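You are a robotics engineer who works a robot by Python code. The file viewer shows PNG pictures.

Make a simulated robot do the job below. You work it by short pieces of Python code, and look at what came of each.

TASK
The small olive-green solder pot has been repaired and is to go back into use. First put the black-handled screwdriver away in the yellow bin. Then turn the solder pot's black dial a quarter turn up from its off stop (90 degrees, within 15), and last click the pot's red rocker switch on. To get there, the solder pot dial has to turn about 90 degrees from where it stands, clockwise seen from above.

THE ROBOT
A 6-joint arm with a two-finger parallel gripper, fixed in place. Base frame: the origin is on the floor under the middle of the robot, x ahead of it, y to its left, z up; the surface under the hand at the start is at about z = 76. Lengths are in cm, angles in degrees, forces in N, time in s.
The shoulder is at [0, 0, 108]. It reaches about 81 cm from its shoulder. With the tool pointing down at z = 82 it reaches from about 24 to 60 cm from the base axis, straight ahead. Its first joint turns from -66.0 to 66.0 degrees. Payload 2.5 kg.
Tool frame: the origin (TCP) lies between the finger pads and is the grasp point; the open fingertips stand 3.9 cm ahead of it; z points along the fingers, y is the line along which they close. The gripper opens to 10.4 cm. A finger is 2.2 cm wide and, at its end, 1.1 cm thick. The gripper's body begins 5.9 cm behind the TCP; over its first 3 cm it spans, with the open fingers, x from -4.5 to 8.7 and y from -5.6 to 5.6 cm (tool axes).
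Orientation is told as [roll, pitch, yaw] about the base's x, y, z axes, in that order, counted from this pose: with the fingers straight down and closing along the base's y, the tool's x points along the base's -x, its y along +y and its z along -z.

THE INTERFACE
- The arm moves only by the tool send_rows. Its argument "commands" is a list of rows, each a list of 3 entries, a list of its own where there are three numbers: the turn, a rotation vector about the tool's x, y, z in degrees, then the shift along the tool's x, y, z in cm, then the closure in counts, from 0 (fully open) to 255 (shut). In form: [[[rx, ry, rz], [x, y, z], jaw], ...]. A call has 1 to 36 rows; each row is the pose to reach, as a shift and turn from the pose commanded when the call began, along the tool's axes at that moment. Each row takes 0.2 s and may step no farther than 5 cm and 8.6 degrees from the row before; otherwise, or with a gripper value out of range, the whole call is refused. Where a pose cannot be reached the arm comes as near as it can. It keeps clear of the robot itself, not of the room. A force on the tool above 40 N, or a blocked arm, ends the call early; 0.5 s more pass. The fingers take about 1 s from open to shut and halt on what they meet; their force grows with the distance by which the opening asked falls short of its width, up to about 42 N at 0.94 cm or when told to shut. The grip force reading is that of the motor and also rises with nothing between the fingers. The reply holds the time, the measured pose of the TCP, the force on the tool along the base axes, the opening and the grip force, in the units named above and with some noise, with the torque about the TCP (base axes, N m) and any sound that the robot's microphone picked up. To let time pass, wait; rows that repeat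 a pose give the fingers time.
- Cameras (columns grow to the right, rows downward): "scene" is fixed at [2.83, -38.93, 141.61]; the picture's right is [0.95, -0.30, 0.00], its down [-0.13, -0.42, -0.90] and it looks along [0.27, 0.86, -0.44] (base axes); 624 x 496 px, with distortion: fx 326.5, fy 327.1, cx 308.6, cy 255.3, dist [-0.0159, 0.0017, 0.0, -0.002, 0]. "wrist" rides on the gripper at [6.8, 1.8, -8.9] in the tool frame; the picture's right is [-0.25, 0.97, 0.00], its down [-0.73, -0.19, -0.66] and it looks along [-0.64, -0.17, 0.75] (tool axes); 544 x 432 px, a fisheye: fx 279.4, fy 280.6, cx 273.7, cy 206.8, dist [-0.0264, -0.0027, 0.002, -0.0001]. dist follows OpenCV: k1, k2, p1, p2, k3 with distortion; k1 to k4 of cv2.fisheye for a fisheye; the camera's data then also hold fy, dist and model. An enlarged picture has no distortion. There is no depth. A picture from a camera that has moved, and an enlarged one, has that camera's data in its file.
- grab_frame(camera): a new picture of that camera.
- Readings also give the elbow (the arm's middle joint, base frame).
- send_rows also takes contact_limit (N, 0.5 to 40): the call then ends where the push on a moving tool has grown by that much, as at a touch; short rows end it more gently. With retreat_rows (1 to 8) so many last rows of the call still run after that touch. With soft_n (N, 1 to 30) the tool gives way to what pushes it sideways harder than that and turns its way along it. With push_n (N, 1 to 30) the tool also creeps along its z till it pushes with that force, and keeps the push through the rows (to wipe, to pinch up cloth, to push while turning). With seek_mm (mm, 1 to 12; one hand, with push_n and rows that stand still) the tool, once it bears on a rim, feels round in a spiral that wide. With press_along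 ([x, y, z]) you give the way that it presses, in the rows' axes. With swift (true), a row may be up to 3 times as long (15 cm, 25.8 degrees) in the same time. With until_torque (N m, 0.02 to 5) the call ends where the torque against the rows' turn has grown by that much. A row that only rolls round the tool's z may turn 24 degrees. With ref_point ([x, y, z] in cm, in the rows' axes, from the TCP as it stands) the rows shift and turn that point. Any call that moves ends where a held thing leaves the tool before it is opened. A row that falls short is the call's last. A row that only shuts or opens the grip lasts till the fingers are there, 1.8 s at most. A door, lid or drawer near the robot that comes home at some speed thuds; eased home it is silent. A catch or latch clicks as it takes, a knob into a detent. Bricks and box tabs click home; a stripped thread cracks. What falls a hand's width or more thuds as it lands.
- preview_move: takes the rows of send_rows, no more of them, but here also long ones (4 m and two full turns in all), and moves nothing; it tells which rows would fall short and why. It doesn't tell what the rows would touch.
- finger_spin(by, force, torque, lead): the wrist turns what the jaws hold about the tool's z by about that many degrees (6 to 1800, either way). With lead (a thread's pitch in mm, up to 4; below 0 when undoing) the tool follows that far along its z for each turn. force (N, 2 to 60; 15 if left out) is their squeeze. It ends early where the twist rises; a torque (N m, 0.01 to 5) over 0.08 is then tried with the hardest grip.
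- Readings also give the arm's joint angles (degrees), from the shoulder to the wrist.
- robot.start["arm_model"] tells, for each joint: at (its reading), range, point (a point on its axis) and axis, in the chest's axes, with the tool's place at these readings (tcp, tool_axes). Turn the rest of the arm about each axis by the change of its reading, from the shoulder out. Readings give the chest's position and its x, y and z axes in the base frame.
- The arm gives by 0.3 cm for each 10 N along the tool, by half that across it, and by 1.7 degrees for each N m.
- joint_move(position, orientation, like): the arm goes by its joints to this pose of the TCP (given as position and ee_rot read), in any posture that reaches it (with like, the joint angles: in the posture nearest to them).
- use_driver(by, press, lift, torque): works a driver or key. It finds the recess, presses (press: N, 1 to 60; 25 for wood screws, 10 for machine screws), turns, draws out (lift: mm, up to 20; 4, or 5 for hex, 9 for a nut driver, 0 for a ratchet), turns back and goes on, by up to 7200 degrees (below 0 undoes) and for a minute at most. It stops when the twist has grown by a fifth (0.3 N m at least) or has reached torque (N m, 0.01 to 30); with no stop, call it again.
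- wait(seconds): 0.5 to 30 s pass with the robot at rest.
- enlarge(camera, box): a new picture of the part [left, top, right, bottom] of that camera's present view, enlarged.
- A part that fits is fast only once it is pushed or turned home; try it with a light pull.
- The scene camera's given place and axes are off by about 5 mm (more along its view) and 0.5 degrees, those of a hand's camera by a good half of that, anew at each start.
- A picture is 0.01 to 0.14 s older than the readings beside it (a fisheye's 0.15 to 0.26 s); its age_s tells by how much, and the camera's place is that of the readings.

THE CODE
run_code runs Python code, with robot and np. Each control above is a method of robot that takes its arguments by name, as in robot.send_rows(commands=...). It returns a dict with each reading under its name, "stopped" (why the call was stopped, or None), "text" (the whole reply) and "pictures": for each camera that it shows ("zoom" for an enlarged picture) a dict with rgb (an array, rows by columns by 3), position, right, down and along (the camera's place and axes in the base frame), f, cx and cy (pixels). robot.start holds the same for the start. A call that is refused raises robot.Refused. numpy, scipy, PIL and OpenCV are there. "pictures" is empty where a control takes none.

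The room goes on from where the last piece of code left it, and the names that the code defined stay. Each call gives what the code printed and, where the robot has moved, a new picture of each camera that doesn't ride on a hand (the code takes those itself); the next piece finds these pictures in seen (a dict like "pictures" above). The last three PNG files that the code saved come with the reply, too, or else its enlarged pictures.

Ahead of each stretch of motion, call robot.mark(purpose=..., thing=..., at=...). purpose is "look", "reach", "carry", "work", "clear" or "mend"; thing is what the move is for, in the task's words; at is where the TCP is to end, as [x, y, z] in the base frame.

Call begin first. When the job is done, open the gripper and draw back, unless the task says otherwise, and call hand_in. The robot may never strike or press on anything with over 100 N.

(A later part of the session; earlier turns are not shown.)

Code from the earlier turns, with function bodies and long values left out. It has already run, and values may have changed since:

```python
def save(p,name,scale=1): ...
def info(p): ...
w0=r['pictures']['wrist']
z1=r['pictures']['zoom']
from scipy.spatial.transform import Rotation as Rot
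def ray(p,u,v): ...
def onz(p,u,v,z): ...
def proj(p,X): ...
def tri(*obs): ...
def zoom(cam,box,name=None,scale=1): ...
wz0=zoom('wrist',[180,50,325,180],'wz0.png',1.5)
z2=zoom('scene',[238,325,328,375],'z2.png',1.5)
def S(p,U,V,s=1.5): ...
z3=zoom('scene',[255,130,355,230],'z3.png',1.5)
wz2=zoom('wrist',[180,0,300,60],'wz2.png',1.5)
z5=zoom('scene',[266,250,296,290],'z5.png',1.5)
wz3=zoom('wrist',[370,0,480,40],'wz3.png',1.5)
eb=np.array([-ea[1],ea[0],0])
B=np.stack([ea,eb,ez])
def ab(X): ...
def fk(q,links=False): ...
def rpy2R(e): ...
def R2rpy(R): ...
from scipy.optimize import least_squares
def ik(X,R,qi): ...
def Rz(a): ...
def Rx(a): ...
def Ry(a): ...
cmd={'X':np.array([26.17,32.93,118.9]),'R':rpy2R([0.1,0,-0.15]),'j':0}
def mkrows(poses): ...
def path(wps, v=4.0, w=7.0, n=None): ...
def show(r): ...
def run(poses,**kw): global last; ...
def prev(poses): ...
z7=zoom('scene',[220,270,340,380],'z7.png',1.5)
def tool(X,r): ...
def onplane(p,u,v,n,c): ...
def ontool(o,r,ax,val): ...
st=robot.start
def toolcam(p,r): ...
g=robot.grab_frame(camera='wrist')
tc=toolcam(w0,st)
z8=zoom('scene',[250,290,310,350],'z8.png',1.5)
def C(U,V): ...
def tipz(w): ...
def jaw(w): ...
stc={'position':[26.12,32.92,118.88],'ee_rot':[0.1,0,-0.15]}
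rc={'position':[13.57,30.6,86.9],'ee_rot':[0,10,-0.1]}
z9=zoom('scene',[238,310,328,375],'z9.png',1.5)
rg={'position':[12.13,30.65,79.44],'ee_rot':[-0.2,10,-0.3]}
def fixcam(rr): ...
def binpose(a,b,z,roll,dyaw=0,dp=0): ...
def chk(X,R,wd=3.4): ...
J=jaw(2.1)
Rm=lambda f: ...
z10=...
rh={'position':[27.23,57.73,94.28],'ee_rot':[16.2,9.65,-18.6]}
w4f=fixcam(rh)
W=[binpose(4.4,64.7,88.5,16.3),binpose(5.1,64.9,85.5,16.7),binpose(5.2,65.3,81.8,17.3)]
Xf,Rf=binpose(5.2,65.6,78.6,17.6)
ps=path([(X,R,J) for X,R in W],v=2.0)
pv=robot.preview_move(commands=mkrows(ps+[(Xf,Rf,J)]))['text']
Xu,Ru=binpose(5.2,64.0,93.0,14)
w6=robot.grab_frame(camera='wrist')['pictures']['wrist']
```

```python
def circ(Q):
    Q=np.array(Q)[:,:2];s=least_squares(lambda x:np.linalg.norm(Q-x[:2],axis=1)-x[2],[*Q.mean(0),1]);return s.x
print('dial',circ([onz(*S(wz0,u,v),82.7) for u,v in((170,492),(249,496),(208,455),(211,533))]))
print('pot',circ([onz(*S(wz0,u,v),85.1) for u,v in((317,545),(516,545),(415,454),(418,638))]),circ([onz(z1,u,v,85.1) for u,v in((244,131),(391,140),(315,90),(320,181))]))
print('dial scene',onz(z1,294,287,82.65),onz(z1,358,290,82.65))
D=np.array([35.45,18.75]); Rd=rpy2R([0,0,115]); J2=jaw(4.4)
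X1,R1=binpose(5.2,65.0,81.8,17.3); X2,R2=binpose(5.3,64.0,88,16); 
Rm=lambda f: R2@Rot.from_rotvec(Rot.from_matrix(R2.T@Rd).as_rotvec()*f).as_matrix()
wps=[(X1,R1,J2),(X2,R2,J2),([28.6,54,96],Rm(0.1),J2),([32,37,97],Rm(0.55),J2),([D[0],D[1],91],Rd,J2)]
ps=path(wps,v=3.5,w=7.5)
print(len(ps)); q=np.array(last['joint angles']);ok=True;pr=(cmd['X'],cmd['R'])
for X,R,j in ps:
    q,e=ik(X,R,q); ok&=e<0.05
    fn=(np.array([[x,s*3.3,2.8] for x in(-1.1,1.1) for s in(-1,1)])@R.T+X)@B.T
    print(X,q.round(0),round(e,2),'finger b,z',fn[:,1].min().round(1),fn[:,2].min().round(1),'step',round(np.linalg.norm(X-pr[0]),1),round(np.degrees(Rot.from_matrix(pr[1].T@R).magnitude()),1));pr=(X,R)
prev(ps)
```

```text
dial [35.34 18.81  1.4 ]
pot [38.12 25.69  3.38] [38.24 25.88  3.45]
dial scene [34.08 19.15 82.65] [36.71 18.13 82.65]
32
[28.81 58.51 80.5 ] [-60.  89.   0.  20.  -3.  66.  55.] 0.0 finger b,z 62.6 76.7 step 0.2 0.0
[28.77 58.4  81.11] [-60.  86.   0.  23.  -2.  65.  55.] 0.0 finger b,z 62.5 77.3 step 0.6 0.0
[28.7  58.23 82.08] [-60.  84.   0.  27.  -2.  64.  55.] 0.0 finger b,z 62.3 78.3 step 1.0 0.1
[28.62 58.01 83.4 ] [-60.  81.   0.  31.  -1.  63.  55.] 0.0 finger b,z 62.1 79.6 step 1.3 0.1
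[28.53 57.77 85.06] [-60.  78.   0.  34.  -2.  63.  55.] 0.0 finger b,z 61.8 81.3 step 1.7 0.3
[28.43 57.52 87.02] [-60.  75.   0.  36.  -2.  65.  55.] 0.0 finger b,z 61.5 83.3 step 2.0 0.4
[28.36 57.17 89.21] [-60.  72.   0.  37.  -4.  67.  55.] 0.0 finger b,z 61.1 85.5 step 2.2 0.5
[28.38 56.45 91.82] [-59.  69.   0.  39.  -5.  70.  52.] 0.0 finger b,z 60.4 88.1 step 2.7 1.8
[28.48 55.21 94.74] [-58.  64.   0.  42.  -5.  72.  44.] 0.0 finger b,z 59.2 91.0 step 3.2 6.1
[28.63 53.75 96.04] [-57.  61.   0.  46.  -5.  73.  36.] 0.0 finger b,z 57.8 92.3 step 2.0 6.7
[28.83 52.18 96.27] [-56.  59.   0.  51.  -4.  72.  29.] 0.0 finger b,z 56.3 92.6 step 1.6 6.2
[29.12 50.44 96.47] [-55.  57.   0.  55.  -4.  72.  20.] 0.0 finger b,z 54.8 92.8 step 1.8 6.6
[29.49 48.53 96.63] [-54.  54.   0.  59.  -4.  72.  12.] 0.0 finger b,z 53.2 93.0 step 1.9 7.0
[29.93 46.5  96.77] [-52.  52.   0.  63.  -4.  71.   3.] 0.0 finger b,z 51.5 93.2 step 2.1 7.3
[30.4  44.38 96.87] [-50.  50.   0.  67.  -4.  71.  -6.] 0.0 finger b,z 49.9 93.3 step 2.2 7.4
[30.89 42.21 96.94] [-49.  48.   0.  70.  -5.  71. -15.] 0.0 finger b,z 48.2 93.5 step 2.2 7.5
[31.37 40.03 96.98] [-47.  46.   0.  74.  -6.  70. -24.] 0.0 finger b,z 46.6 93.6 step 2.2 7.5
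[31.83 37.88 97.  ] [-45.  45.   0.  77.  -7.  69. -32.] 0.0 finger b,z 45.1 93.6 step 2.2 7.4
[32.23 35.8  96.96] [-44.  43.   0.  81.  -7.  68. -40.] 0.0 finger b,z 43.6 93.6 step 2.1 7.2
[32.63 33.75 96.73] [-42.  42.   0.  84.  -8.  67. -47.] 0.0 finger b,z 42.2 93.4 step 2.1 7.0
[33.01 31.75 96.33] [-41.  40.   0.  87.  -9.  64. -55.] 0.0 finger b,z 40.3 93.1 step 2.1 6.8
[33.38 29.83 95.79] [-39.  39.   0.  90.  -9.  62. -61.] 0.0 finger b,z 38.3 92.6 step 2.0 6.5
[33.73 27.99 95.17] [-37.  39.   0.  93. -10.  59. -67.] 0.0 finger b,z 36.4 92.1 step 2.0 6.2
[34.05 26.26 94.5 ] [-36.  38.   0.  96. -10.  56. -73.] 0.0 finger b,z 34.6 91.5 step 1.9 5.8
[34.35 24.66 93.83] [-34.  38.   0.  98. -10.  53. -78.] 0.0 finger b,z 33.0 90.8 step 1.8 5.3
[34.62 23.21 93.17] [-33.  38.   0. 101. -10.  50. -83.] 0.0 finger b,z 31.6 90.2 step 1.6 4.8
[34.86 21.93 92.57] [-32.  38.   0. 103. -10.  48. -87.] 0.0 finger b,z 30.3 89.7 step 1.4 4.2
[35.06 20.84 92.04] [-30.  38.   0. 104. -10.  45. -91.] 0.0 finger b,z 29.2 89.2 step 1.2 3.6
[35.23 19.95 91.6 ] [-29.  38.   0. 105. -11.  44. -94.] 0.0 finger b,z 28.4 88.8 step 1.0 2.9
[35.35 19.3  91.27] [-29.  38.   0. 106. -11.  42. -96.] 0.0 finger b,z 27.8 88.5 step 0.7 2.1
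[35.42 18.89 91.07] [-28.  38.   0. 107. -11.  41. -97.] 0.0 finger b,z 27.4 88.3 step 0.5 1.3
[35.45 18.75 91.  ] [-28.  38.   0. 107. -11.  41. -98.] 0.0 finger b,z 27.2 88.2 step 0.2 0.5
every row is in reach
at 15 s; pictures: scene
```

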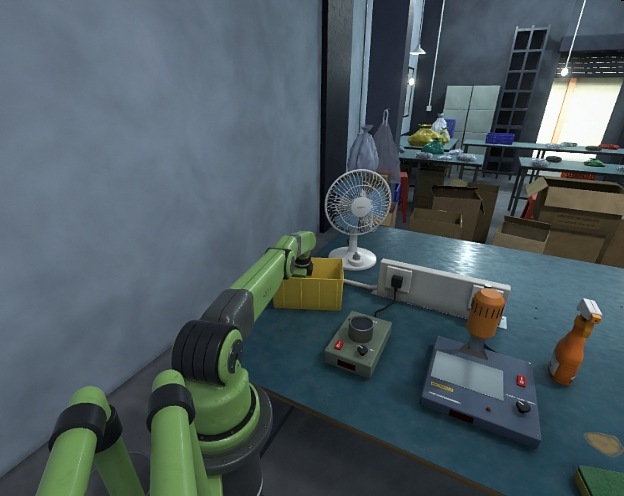

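```python
robot.mark(purpose='reach',thing="solder pot's black dial",at=[35.45,18.75,84.3])
r=run(ps); r7=r
w7=robot.grab_frame(camera='wrist')['pictures']['wrist']; save(w7,'w7.png',2)
wz7=zoom('wrist',[190,40,410,220],'wz7.png',1.5)
z12=zoom('scene',[315,295,405,385],'z12.png',1.5)
```

```text
t: 21.3
position: [35.48, 18.63, 90.95]
ee_rot: [0.0, -0.1, 115.3]
wrist_force: [0.3, -0.5, 0.7]
wrist_torque: [0.01, -0.05, 0.05]
width: 4.43
grasp_force: 0.1
joint angles: [-27.8, 37.8, 0.0, 107.3, -10.4, 40.7, -98.0]
elbow: [19.73, 10.32, 132.41]
joints allow a turn about the tool's z of: [270.0, -70.0]
chest position: [-0.03, -0.06, 107.91]
chest axes: [[1.0, 0.0, 0.0], [0.0, 1.0, 0.0], [0.0, 0.0, 1.0]]
cmd [35.45 18.75 91.  ] [  0.  -0. 115.]
at 21 s; pictures: scene, w7.png, wz7.png, z12.png
```

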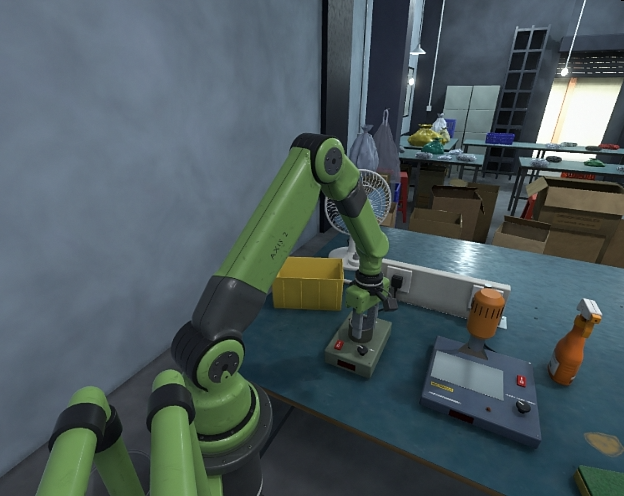

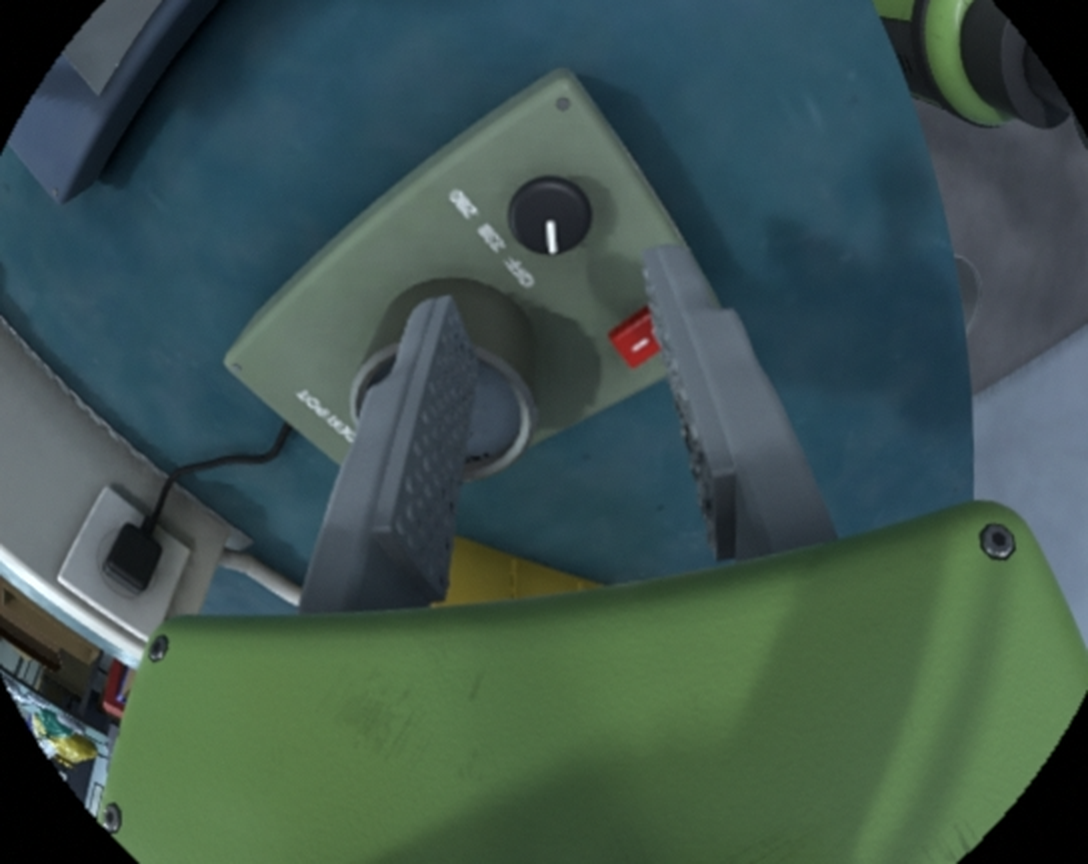

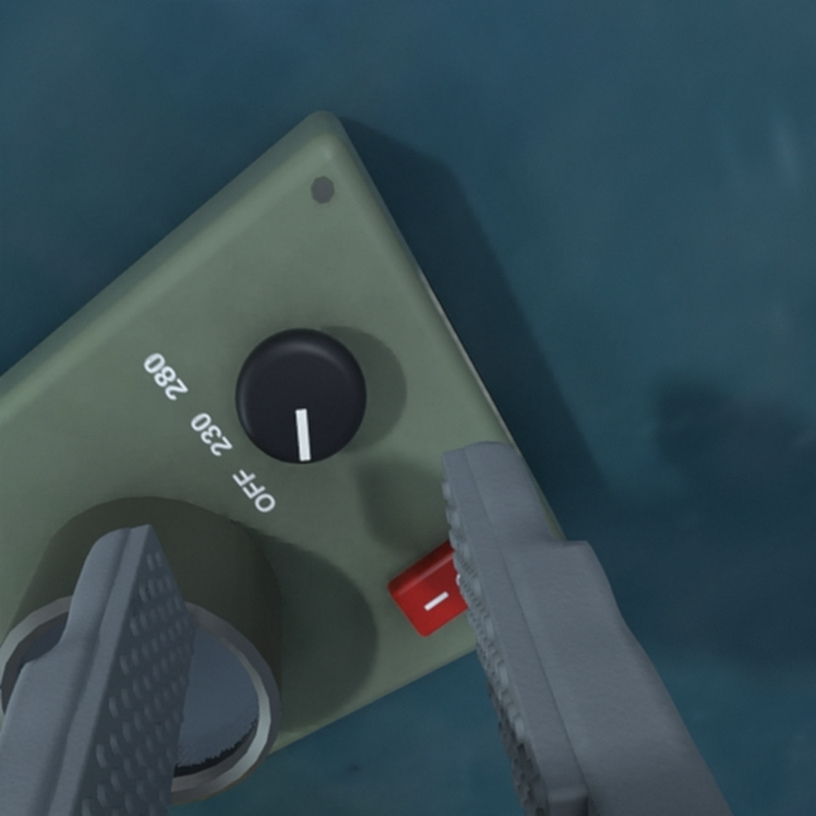

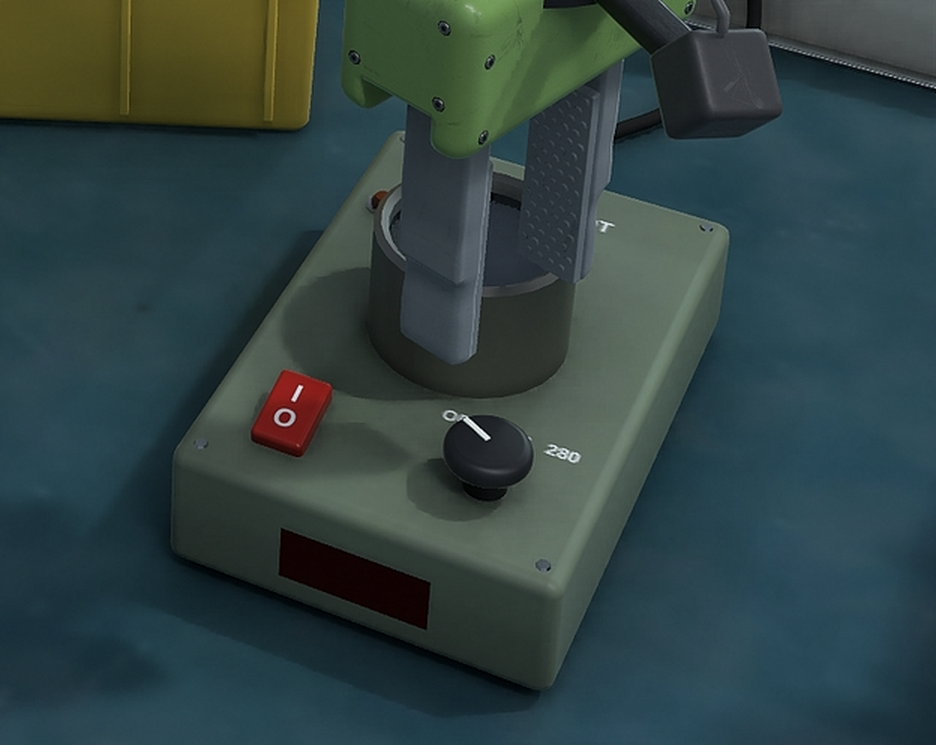

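```python
rc7={'position':[35.47,18.68,90.97],'ee_rot':[0,-0.05,115.2]}
def fixz(zp,rr):
    q=dict(zp);q['position']=fixcam(rr)['position'];return q
wz7f=fixz(wz7,rc7); wz0f=fixz(wz0,stc); print(wz7['position'],wz7f['position'])
for n,o in {'ptr in':(S(z12,489,439),S(wz7f,301,409),S(wz0f,208,499)),'ptr out':(S(z12,464,418),S(wz7f,305,460),S(wz0f,234,485)),'FR':(S(z12,543,566),S(wz7f,322,190),S(wz0f,127,509)),'I':(S(z12,297,393),S(wz7f,436,601),S(wz0f,291,327))}.items():
    print(n,tri(*o),tri(*o[:2]),tri(*o[1:]))
print('dial',circ([onz(*S(wz7f,u,v),82.6) for u,v in((236,395),(367,395),(301,328),(301,464))]))
print('finger corners',tri(S(z12,476,352),S(wz7f,445,455)),tri(S(z12,575,283),S(wz7f,151,526)))
R=rpy2R(rc7['ee_rot']);print('expected',rc7['position']+R@[1.05,2.2,2.8],rc7['position']+R@[1.05,-2.2,2.8])
w7f=fixcam(rc7)
print('body screws',tool(tri(S(z12,483,137),S(w7f,997,541,2))[0],rc7),tool(tri(S(z12,690,6),S(w7f,158,647,2))[0],rc7))
a=onz(*S(wz7f,301,409),83);b=onz(*S(wz7f,305,460),83);print('pointer angle',np.degrees(np.arctan2(*(b-a)[1::-1])))
```

```text
[36.71 11.74 99.82] [36.74 11.75 99.86]
ptr in (array([35.47, 18.62, 82.85]), [0.19, 0.3, 0.15]) (array([35.35, 18.26, 83.33]), [0.17, 0.17]) (array([35.52, 18.55, 82.43]), [0.15, 0.15])
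ptr out (array([35.18, 19.72, 82.85]), [0.2, 0.3, 0.16]) (array([35.05, 19.38, 83.27]), [0.19, 0.19]) (array([35.24, 19.65, 82.48]), [0.17, 0.17])
FR (array([35.7 , 14.94, 81.04]), [0.17, 0.29, 0.17]) (array([35.59, 14.7 , 81.41]), [0.16, 0.16]) (array([35.79, 14.82, 80.56]), [0.16, 0.16])
I (array([31.  , 23.35, 81.9 ]), [0.2, 0.31, 0.16]) (array([30.93, 23.06, 82.2 ]), [0.21, 0.21]) (array([31.01, 23.3 , 81.61]), [0.19, 0.19])
dial [35.44 18.21  1.4 ]
finger corners (array([33.62, 16.5 , 88.62]), [0.15, 0.15]) (array([37.69, 18.2 , 88.92]), [0.12, 0.12])
expected [33.93 16.8  88.17] [37.91 18.67 88.17]
body screws [ 2.37  4.91 -6.99] [ 1.66 -5.66 -6.44]
pointer angle 105.110464938686
at 21 s; pictures: none, as the robot has not moved
```

```python
poses={'0':stc,'1':rc,'2':rg,'4':rh,'7':rc7}
reads={'0':st,'7':r7}
def relzoom(zp,wp):
    # zoom camera expressed in the tool frame, through the wrist camera's axes
    Mw=np.stack([wp['right'],wp['down'],wp['along']],1); Mt=np.stack([tc['right'],tc['down'],tc['along']],1)
    q=dict(zp);q['position']=tc['position']
    for k in('right','down','along'): q[k]=Mt@np.linalg.solve(Mw,zp[k])
    return q
t0z=relzoom(wz0,w0);t2z=relzoom(wz2,w0);t3z=relzoom(wz3,w0);t7z=relzoom(wz7,w7)
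sc=lambda o:('s',None,o); wr=lambda k,o:('w',k,o)
WP={
'FL':[sc((z1,123,284)),sc(S(z12,201,443)),wr('0',S(t0z,246,212))],
'FR':[sc((z1,365,370)),sc(S(z12,543,566)),wr('0',S(t0z,127,509)),wr('7',S(t7z,322,190)),wr('7',S(tc,563,103,2))],
'BL':[sc((z1,268,69)),wr('0',S(t0z,721,491))],
'BR':[sc((z1,480,131)),wr('0',S(t0z,560,722)),wr('7',S(tc,237,367,2))],
'O':[sc(S(z12,285,418)),wr('0',S(t0z,264,308))],
'I':[sc(S(z12,297,393)),wr('0',S(t0z,291,327)),wr('7',S(t7z,436,601))],
'pin':[sc(S(z12,489,439)),wr('0',S(t0z,208,499)),wr('7',S(t7z,301,409))],
'pout':[sc(S(z12,464,418)),wr('0',S(t0z,234,485)),wr('7',S(t7z,305,460))],
'spot':[sc(S(z2,861,188)),wr('0',S(t0z,640,147)),wr('1',S(tc,952,315,2)),wr('2',S(tc,1043,427,2)),wr('7',S(t7z,354,767))],
'spot2':[sc(S(z2,622,146)),wr('1',S(tc,811,319,2)),wr('2',S(tc,888,449,2))],
'hole':[sc(S(z7,261,545)),wr('1',S(tc,517,104,2)),wr('2',S(tc,500,177,2))],
'tip':[sc(S(z7,712,498)),wr('1',S(tc,628,519,2)),wr('0',S(t2z,577,647))],
'nn':[sc(S(z5,290,468)),wr('0',S(t3z,228,308)),wr('4',S(tc,214,207,2))],
'fn':[sc(S(z5,399,145)),wr('0',S(t3z,625,377)),wr('4',S(tc,634,70,2))],
}
# gripper-fixed: g=[xa,ya,za,za2, xs,ys,z1,z2, px,py,pz,slope]
def gp(g,n,w=None):
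    if n[0]=='A': return np.array([g[0],n[1]*g[1],g[2+n[2]]])
    if n[0]=='S': return np.array([n[1]*g[4],n[2]*g[5],g[6+n[3]]])
    if n[0]=='P': return np.array([n[1]*g[8],n[2]*(n[3]/2+g[9]),g[10]-g[11]*(10.4-n[3])/2])
GO=[(('A',-1,0),'w',None,S(tc,158,647,2)),(('A',1,0),'w',None,S(tc,997,541,2)),
(('A',-1,0),'s','0',S(z3,485,337)),(('A',-1,0),'s','1',S(z8,288,279)),(('A',-1,0),'s','2',S(z9,243,324)),(('A',1,0),'s','0',S(z3,398,274)),(('A',1,0),'s','7',S(z12,483,137)),(('A',-1,0),'s','7',S(z12,690,6)),
(('A',-1,1),'s','0',S(z3,485,250)),(('A',-1,1),'s','1',S(z8,302,172)),(('A',-1,1),'s','2',S(z9,256,241)),(('A',1,1),'s','7',S(z12,490,61)),
(('S',1,1,0),'s','7',S(z12,438,104)),(('S',-1,1,0),'s','7',S(z12,355,58)),(('S',1,1,1),'s','7',S(z12,444,28))]
for k,zz,L in (('0',z3,[(524,304),(623,298),(524,216),(625,210)]),('1',z8,[(349,258),(500,254),(365,150),(517,146)]),('2',z9,[(293,311),(416,303),(305,227),(428,220)]),('4',z10,[(317,200),(391,213),(325,156),(398,168)])):
    for (sx,lv),uv in zip(((1,0),(-1,0),(1,1),(-1,1)),L): GO.append((('S',sx,-1,lv),'s',k,S(zz,*uv)))
for n,uv in ((('P',1,-1,10.39),C(142,482)),(('P',1,-1,5.51),C(282,1210)),(('P',1,1,10.39),C(1100,299)),(('P',1,1,5.51),C(912,1102))): GO.append((n,'w',None,(tc,*uv)))
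def adj(p,e):
    q=dict(p);R=Rot.from_rotvec(np.radians(e[3:])).as_matrix();q['position']=np.array(p['position'])+e[:3]
    for k in('right','down','along'): q[k]=R@p[k]
    return q
def solve():
    global es,ew,g,PP,WX
    pk=list(poses);wk=list(WP)
    def init(k):
        obs=[]
        for c,pkk,(p,u,v) in WP[k]:
            if c=='w':
                R=rpy2R(poses[pkk]['ee_rot']);q=dict(p);q['position']=poses[pkk]['position']+R@p['position']
                for a in('right','down','along'): q[a]=R@p[a]
                p=q
            obs.append((p,u,v))
        return tri(*obs)[0]
    x0=np.r_[np.zeros(12),[2.3,4.6,-7,-9,1.5,5.6,-8,-10.5,1.1,.3,-2.9,.364],np.zeros(6*len(pk)),np.concatenate([init(k) for k in wk])]
    def un(x):
        pe=x[24:24+6*len(pk)].reshape(-1,6)
        return x[:6],x[6:12],x[12:24],{k:(np.array(poses[k]['position'])+e[:3],Rot.from_rotvec(np.radians(e[3:])).as_matrix()@rpy2R(poses[k]['ee_rot'])) for k,e in zip(pk,pe)},dict(zip(wk,x[24+6*len(pk):].reshape(-1,3))),pe
    def f(x):
        es,ew,g,PP,WX,pe=un(x);res=[es/0.5,ew/0.3,(pe/[.07,.07,.07,.15,.15,.15]).ravel(),[(g[8]-1.1)/.05,(g[5]-5.6)/.1,(g[10]+3.0)/.3,(g[2]+6.9)/.3]]
        def e(p,u,v,X,c): return (proj(adj(p,es if c=='s' else ew),X)[0]-[u,v])/p['f']/(0.0006 if c=='s' else 0.003)
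        for k in wk:
            for c,pkk,(p,u,v) in WP[k]:
                X=WX[k] if c=='s' else PP[pkk][1].T@(WX[k]-PP[pkk][0]); res.append(e(p,u,v,X,c))
        for n,c,pkk,(p,u,v) in GO:
            X=gp(g,n); X=X if c=='w' else PP[pkk][0]+PP[pkk][1]@X; res.append(e(p,u,v,X,c))
        return np.concatenate(res)
    s=least_squares(f,x0,loss='soft_l1',max_nfev=30)
    es,ew,g,PP,WX,pe=un(s.x);print('rms',np.sqrt(np.mean(s.fun**2)),np.abs(s.fun).max());print(es,ew,g,pe,sep='\n')
    for k in wk: print(k,WX[k])
solve()
print('dial',circ([onz(*S(adj(t7z,ew)|{'position':PP['7'][0]+PP['7'][1]@adj(t7z,ew)['position'],**{a:PP['7'][1]@adj(t7z,ew)[a] for a in('right','down','along')}},u,v),WX['pin'][2]-.35) for u,v in((236,395),(367,395),(301,328),(301,464))]))
```

```text
rms 11.600644409546774 123.33678606925562
[ 0.41  0.17 -0.12 -0.13  0.15  0.03]
[-0.1  -0.2  -0.07 -0.08 -0.17  0.36]
[  2.4    4.72  -6.91  -9.38   1.5    5.62  -7.97 -10.42   1.05   0.38
  -3.09   0.37]
[[ 0.01  0.04 -0.    0.12  0.29  0.11]
 [ 0.02 -0.01 -0.    0.05 -0.14 -0.17]
 [ 0.   -0.11 -0.02  0.01 -0.11 -0.33]
 [-0.03  0.01  0.    0.01  0.04  0.07]
 [-0.02  0.01  0.04  0.01  0.06 -0.05]]
FL [27.68 23.01 81.  ]
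FR [35.76 14.94 80.99]
BL [40.7  36.02 80.96]
BR [48.76 27.95 81.01]
O [30.39 22.6  81.68]
I [31.08 23.32 81.95]
pin [35.54 18.59 82.89]
pout [35.24 19.7  82.87]
spot [36.16 58.51 56.28]
spot2 [25.06 44.02 69.07]
hole [ 8.   30.58 79.17]
tip [26.94 30.4  76.74]
nn [19.06 53.11 88.41]
fn [23.71 65.02 88.26]
dial [35.54 18.54  1.42]
at 21 s; pictures: none, as the robot has not moved
```

```python
WP.pop('spot');WP.pop('spot2')
solve()
def wcam(tp,X,R):
    q=adj(tp,ew);q['position']=X+R@q['position']
    for a in('right','down','along'): q[a]=R@q[a]
    return q
c7=wcam(t7z,*PP['7'])
print('dial',circ([onz(*S(c7,u,v),WX['pin'][2]-.35) for u,v in((236,395),(367,395),(301,328),(301,464))]))
print('pot',circ([onz(adj(z1,es),u,v,85.0) for u,v in((244,131),(391,140),(315,90),(320,181))]))
z13=zoom('scene',[330,335,375,362],'z13.png',1.5)
```

```text
rms 0.3106694504435489 0.9398357509115229
[ 0.2   0.17 -0.22 -0.1   0.02 -0.06]
[-0.11 -0.23 -0.05 -0.11 -0.01  0.14]
[  2.4    4.72  -6.88  -9.34   1.5    5.62  -7.94 -10.38   1.05   0.38
  -3.06   0.38]
[[ 0.01  0.03  0.01  0.05  0.05 -0.07]
 [ 0.01  0.   -0.02  0.03 -0.07 -0.01]
 [-0.01 -0.07 -0.05  0.05 -0.01  0.  ]
 [ 0.01 -0.01  0.02 -0.02  0.03  0.07]
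 [-0.01  0.02  0.04 -0.02  0.05 -0.04]]
FL [27.71 22.98 80.99]
FR [35.79 14.91 80.98]
BL [40.76 35.99 80.97]
BR [48.79 27.93 81.02]
O [30.42 22.58 81.67]
I [31.1  23.27 81.97]
pin [35.56 18.55 82.89]
pout [35.26 19.66 82.87]
hole [ 7.98 30.58 79.14]
tip [27.01 30.49 76.6 ]
nn [19.1  53.07 88.41]
fn [23.73 64.97 88.27]
dial [35.56 18.5   1.42]
pot [38.32 25.61  3.43]
at 21 s; pictures: z13.png
```

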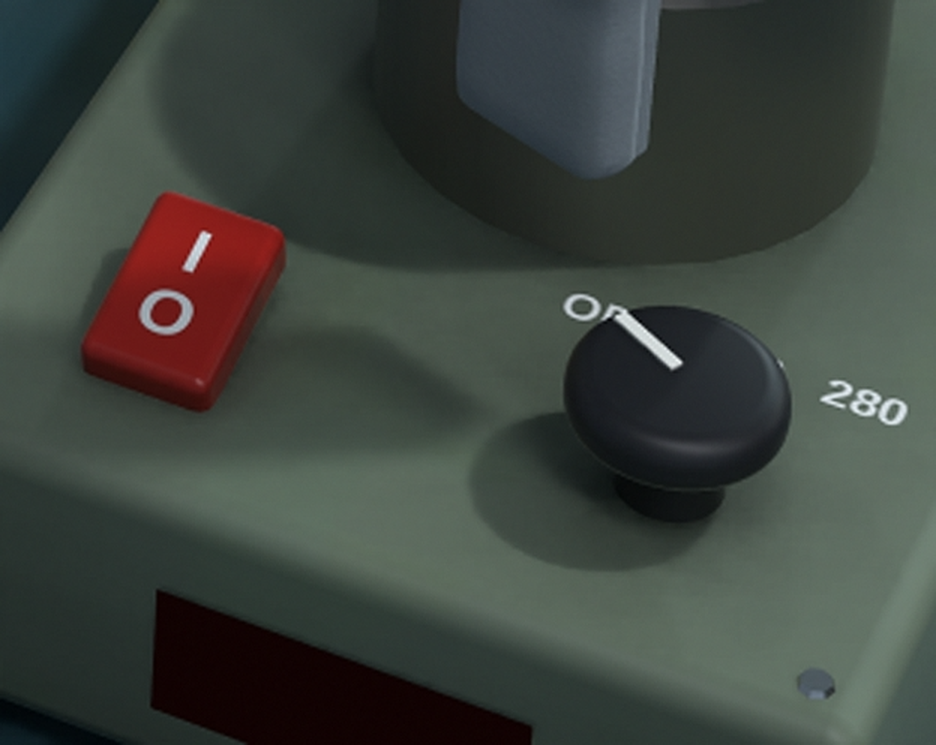

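```python
Xd=np.array([35.55,18.56,84.2])
robot.mark(purpose='reach',thing="solder pot's black dial",at=Xd.tolist())
r=run(path([(Xd,Rd,J2)],v=1.8)); r8=r
w8=robot.grab_frame(camera='wrist')['pictures']['wrist']
wz8=zoom('wrist',[200,70,360,210],'wz8.png',1.5)
if not r['stopped'] and np.linalg.norm(r['wrist_force'])<2.5 and np.linalg.norm(np.array(r['position'][:2])-[35.56,18.52])<0.2:
    r=run([(Xd,Rd,jaw(2.25))]); r9=r
w9=robot.grab_frame(camera='wrist')['pictures']['wrist']
wz9=zoom('wrist',[200,70,360,210],'wz9.png',1.5)
z14=zoom('scene',[315,295,405,385],'z14.png',1.5)
```

```text
t: 22.8
position: [35.44, 18.49, 84.19]
ee_rot: [0.0, 0.0, 115.1]
wrist_force: [0.3, 0.1, 0.0]
wrist_torque: [-0.01, -0.02, -0.02]
width: 4.43
grasp_force: 0.0
joint angles: [-27.5, 47.3, 0.0, 107.7, -7.2, 29.1, -95.1]
elbow: [23.05, 12.13, 128.48]
joints allow a turn about the tool's z of: [260.0, -70.0]
chest position: [-0.03, -0.06, 107.91]
chest axes: [[1.0, 0.0, 0.0], [0.0, 1.0, 0.0], [0.0, 0.0, 1.0]]
cmd [35.55 18.56 84.2 ] [  0.   0. 115.]
t: 23.6
position: [35.47, 18.51, 84.21]
ee_rot: [-0.1, 0.0, 115.1]
wrist_force: [1.4, 1.3, 1.0]
mean force: [0.49, 0.04, 0.05]
wrist_torque: [-0.01, -0.01, 0.02]
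width: 2.76
grasp_force: 20.0
joint angles: [-27.5, 47.3, 0.0, 107.6, -7.2, 29.0, -95.1]
elbow: [23.49, 11.74, 128.44]
joints allow a turn about the tool's z of: [260.0, -70.0]
chest position: [-0.03, -0.06, 107.91]
chest axes: [[1.0, 0.0, 0.0], [0.0, 1.0, 0.0], [0.0, 0.0, 1.0]]
cmd [35.55 18.56 84.2 ] [  0.   0. 115.]
at 24 s; pictures: scene, wz8.png, wz9.png, z14.png
```

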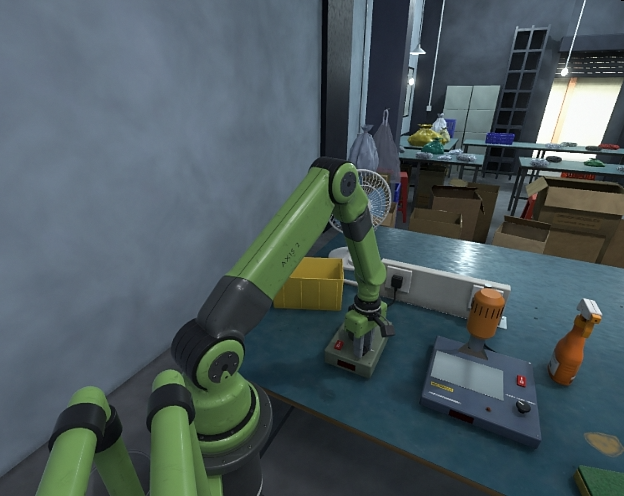

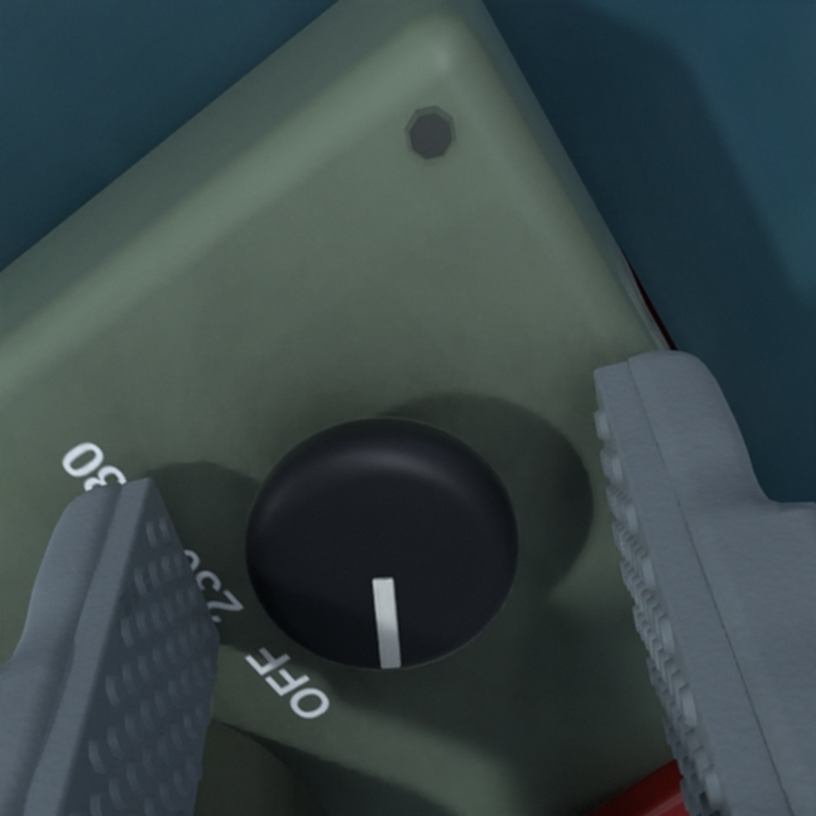

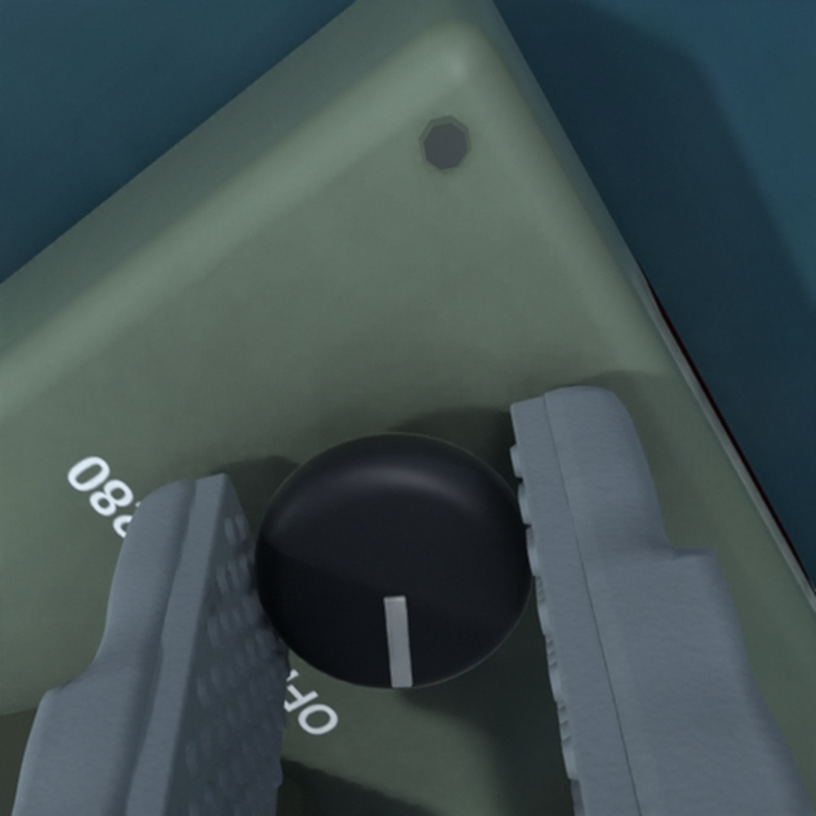

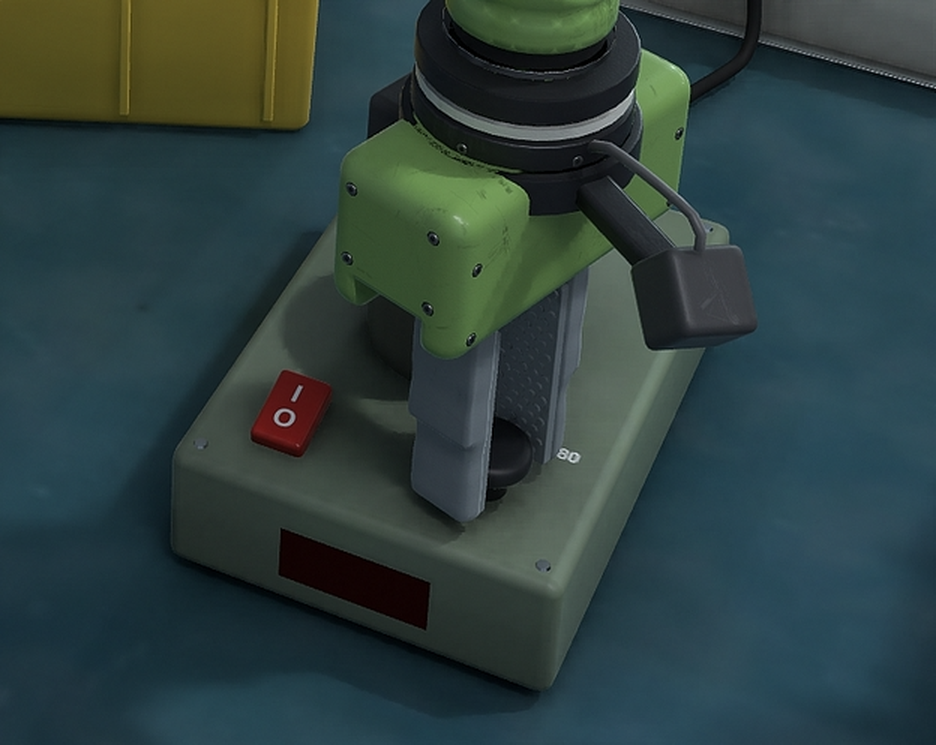

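```python
Rd2=rpy2R([0,0,25])
robot.mark(purpose='work',thing="solder pot's black dial",at=Xd.tolist())
r=run(path([(Xd,Rd2,jaw(2.25))],n=14),until_torque=0.4); r10=r
w10=robot.grab_frame(camera='wrist')['pictures']['wrist']; save(w10,'w10.png',2)
wz10=zoom('wrist',[170,50,390,230],'wz10.png',1.5)
z15=zoom('scene',[315,295,405,385],'z15.png',1.5)
```

```text
t: 26.7
position: [35.45, 18.52, 84.21]
ee_rot: [0.0, 0.0, 25.0]
wrist_force: [-0.1, -0.6, -1.7]
wrist_torque: [0.03, 0.01, 0.04]
width: 2.76
grasp_force: 20.0
joint angles: [-27.6, 47.3, 0.0, 107.6, -7.4, 29.0, -4.9]
elbow: [23.13, 12.07, 128.32]
joints allow a turn about the tool's z of: [170.0, -160.0]
chest position: [-0.03, -0.06, 107.91]
chest axes: [[1.0, 0.0, 0.0], [0.0, 1.0, 0.0], [0.0, 0.0, 1.0]]
cmd [35.55 18.56 84.2 ] [ 0.  0. 25.]
at 27 s; pictures: scene, w10.png, wz10.png, z15.png
```

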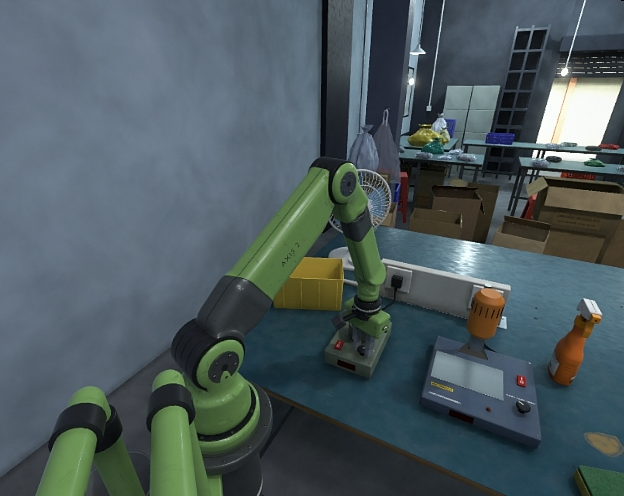

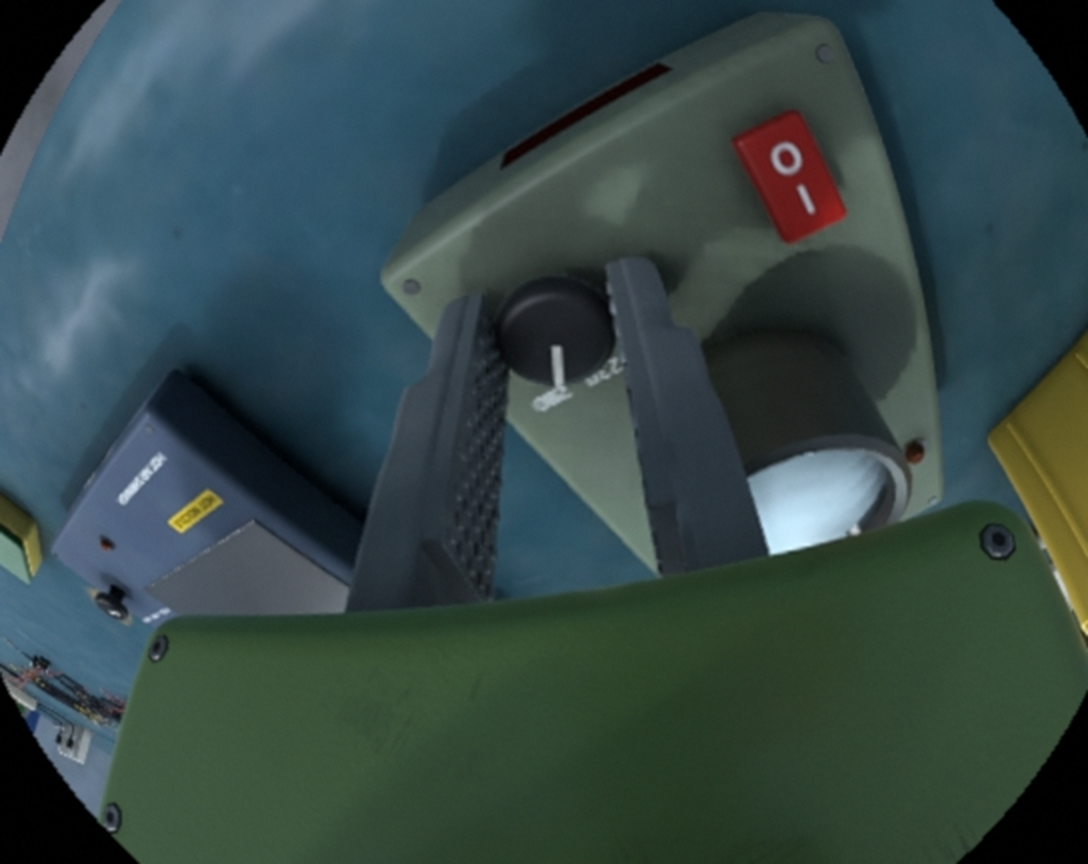

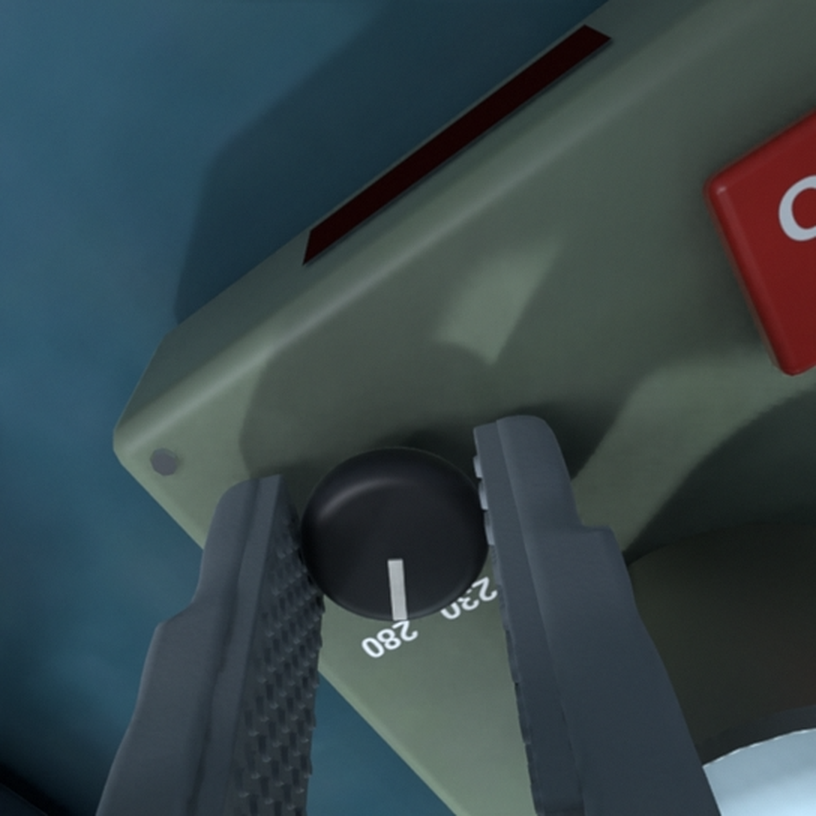

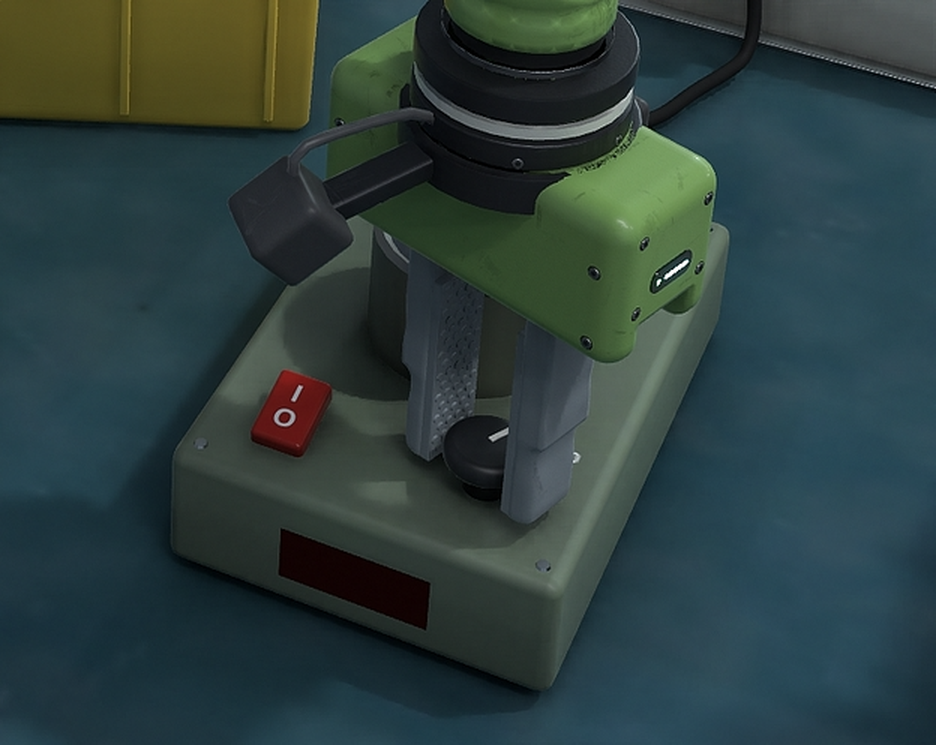

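```python
X10,R10=np.array([35.47,18.52,84.21]),rpy2R([0,0,25])
c10=wcam(relzoom(wz10,w10),X10,R10); c10w=wcam(tc,X10,R10)
a=onz(*S(c10,395,559),82.88);b=onz(*S(c10,400,619),82.88);pa=np.degrees(np.arctan2(*(b-a)[1::-1]));print('pointer angle',pa,'turned',105.1-pa)
z13a=adj(z13,es)
K=[tri(S(z13a,*s_),S(c10w,*w_,2)) for s_,w_ in (((164,192),(846,212)),((284,226),(790,243)),((203,386),(738,143)),((84,345),(798,114)),((197,251),(806,200)),((166,312),(786,158)))]
for k in K: print(k)
cen=np.mean([k[0] for k in K[:4]],0); vv=np.array([.7071,.7071,0]); print(cen)
Xr=cen+1.55*vv+[0.05,0.04,0]; Xr[2]=85.3; Rr=rpy2R([0,0,45]); print(Xr)
if abs(105.1-pa-90)<5:
    robot.mark(purpose='clear',thing="solder pot's black dial",at=[35.4,18.7,87.3])
    r=run([(Xd,Rd2,jaw(3.9))])
    robot.mark(purpose='reach',thing="pot's red rocker switch",at=Xr.round(1).tolist())
    ps=path([([35.45,18.65,87.0],rpy2R([0,0,27]),jaw(3.9)),([33.3,21.5,88.0],rpy2R([0,0,39]),235),(Xr+[0.1,-0.2,1.4],Rr,255),(Xr,Rr,255)],v=1.8)
    r=run(ps); r11=r
    w11=robot.grab_frame(camera='wrist')['pictures']['wrist']
    wz11=zoom('wrist',[170,50,390,230],'wz11.png',1.5)
    z16=zoom('scene',[320,320,380,370],'z16.png',1.5)
```

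```text
pointer angle 14.803876823298886 turned 90.29612317670112
(array([31.16, 24.58, 81.82]), [0.02, 0.02])
(array([32.33, 23.41, 81.91]), [0.04, 0.04])
(array([30.53, 21.66, 81.23]), [0.03, 0.03])
(array([29.4 , 22.86, 81.19]), [0.02, 0.02])
(array([31.22, 23.53, 81.68]), [0.0, 0.0])
(array([30.46, 22.75, 81.54]), [0.02, 0.02])
[30.85 23.13 81.54]
[32.   24.26 85.3 ]
t: 27.5
position: [35.44, 18.52, 84.21]
ee_rot: [0.0, 0.0, 25.0]
wrist_force: [0.5, -0.4, -0.1]
mean force: [0.31, 0.08, 0.08]
wrist_torque: [0.0, -0.01, 0.01]
width: 3.91
grasp_force: 0.2
joint angles: [-27.6, 47.3, 0.0, 107.6, -7.4, 29.0, -4.8]
elbow: [23.13, 12.07, 128.32]
joints allow a turn about the tool's z of: [170.0, -160.0]
chest position: [-0.03, -0.06, 107.91]
chest axes: [[1.0, 0.0, 0.0], [0.0, 1.0, 0.0], [0.0, 0.0, 1.0]]
cmd [35.55 18.56 84.2 ] [ 0.  0. 25.]
t: 29.9
position: [31.92, 24.28, 85.49]
ee_rot: [0.2, 0.1, 45.1]
wrist_force: [-0.1, 0.2, 0.0]
wrist_torque: [-0.02, 0.0, -0.02]
width: 0.0
grasp_force: 41.4
joint angles: [-37.1, 45.7, 0.0, 107.3, -7.7, 31.4, -16.3]
elbow: [20.69, 15.43, 128.98]
joints allow a turn about the tool's z of: [190.0, -150.0]
chest position: [-0.03, -0.06, 107.91]
chest axes: [[1.0, 0.0, 0.0], [0.0, 1.0, 0.0], [0.0, 0.0, 1.0]]
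cmd [32.   24.26 85.3 ] [ 0.  0. 45.]
at 30 s; pictures: scene, wz11.png, z16.png
```

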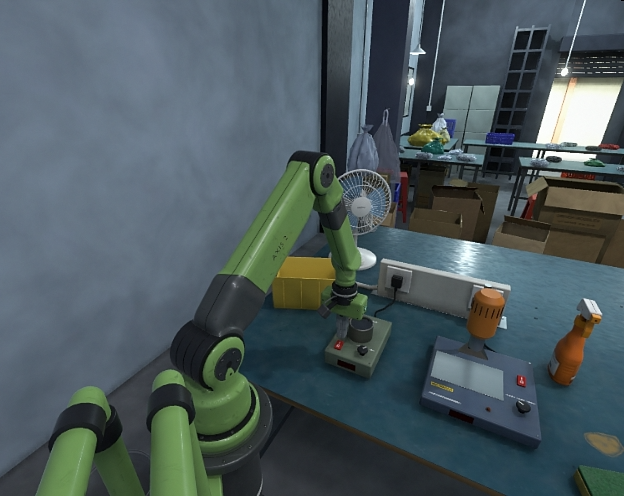

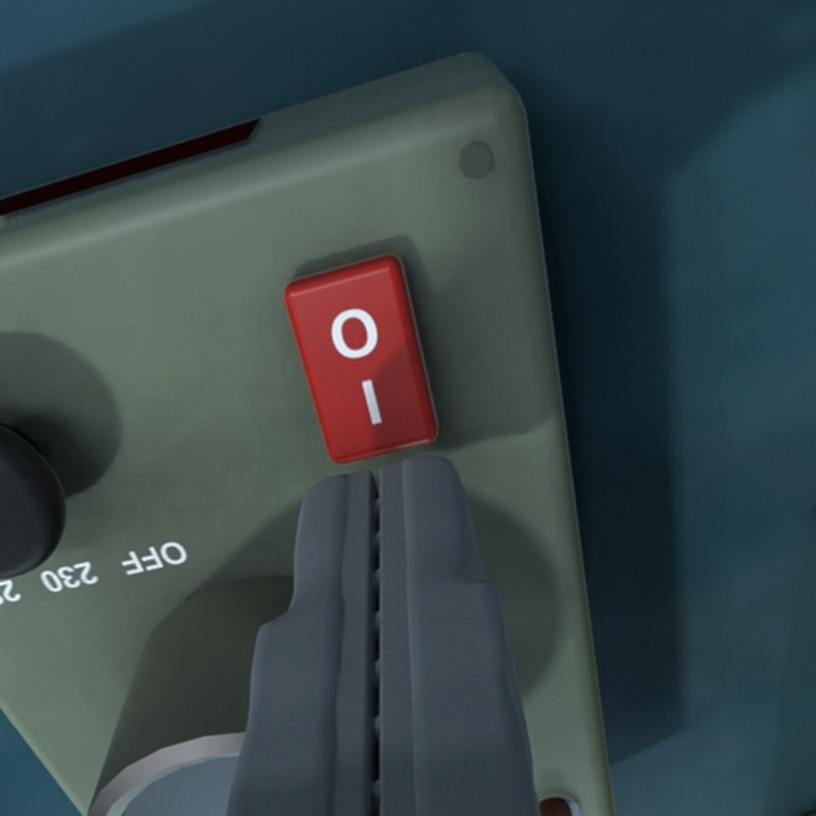

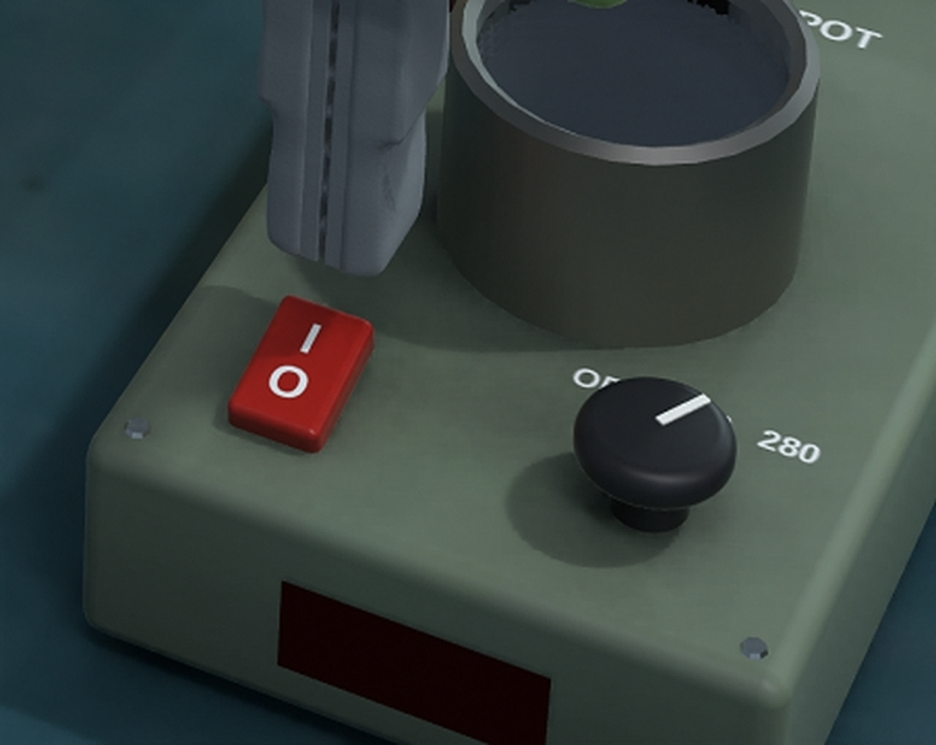

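```python
c11=wcam(relzoom(wz11,w11),np.array([31.93,24.26,85.42]),rpy2R([0.1,0.05,45.05])); z16a=adj(z16,es)
print('I',tri(S(z16a,311,338),S(c11,372,402)),'tip front',tri(S(z16a,321,263),S(c11,377,470)))
Xp=Xr.copy(); Xp[2]=83.15
robot.mark(purpose='work',thing="pot's red rocker switch",at=Xp.round(1).tolist())
zs=[85.0,84.65,84.35,84.15,84.0,83.85,83.7,83.55,83.42,83.3,83.2,83.15]
r=run([(np.array([Xr[0],Xr[1],z]),Rr,255) for z in zs],contact_limit=9); r12=r
wz12=zoom('wrist',[170,50,390,230],'wz12.png',1.5)
z17=zoom('scene',[315,300,405,385],'z17.png',1.5)
```

```text
I (array([31.08, 23.35, 81.82]), [0.07, 0.07]) tip front (array([31.35, 23.62, 83.27]), [0.05, 0.05])
t: 32.6
position: [32.11, 24.25, 83.74]
ee_rot: [0.2, 0.1, 45.1]
wrist_force: [0.4, 0.1, 0.9]
wrist_torque: [-0.01, 0.01, -0.03]
width: 0.0
grasp_force: 41.2
joint angles: [-37.1, 48.2, 0.0, 107.0, -7.0, 28.8, -15.7]
elbow: [21.01, 15.72, 127.89]
joints allow a turn about the tool's z of: [180.0, -150.0]
chest position: [-0.03, -0.06, 107.91]
chest axes: [[1.0, 0.0, 0.0], [0.0, 1.0, 0.0], [0.0, 0.0, 1.0]]
heard: click
stopped in row 11: the force on the tool changed by as much as was asked; the commanded pose now lies on the row's line, as far along as the tool got
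cmd [32.11 24.25 83.74] [ 0.2  0.1 45.1]
at 33 s; pictures: scene, wz12.png, z17.png
```

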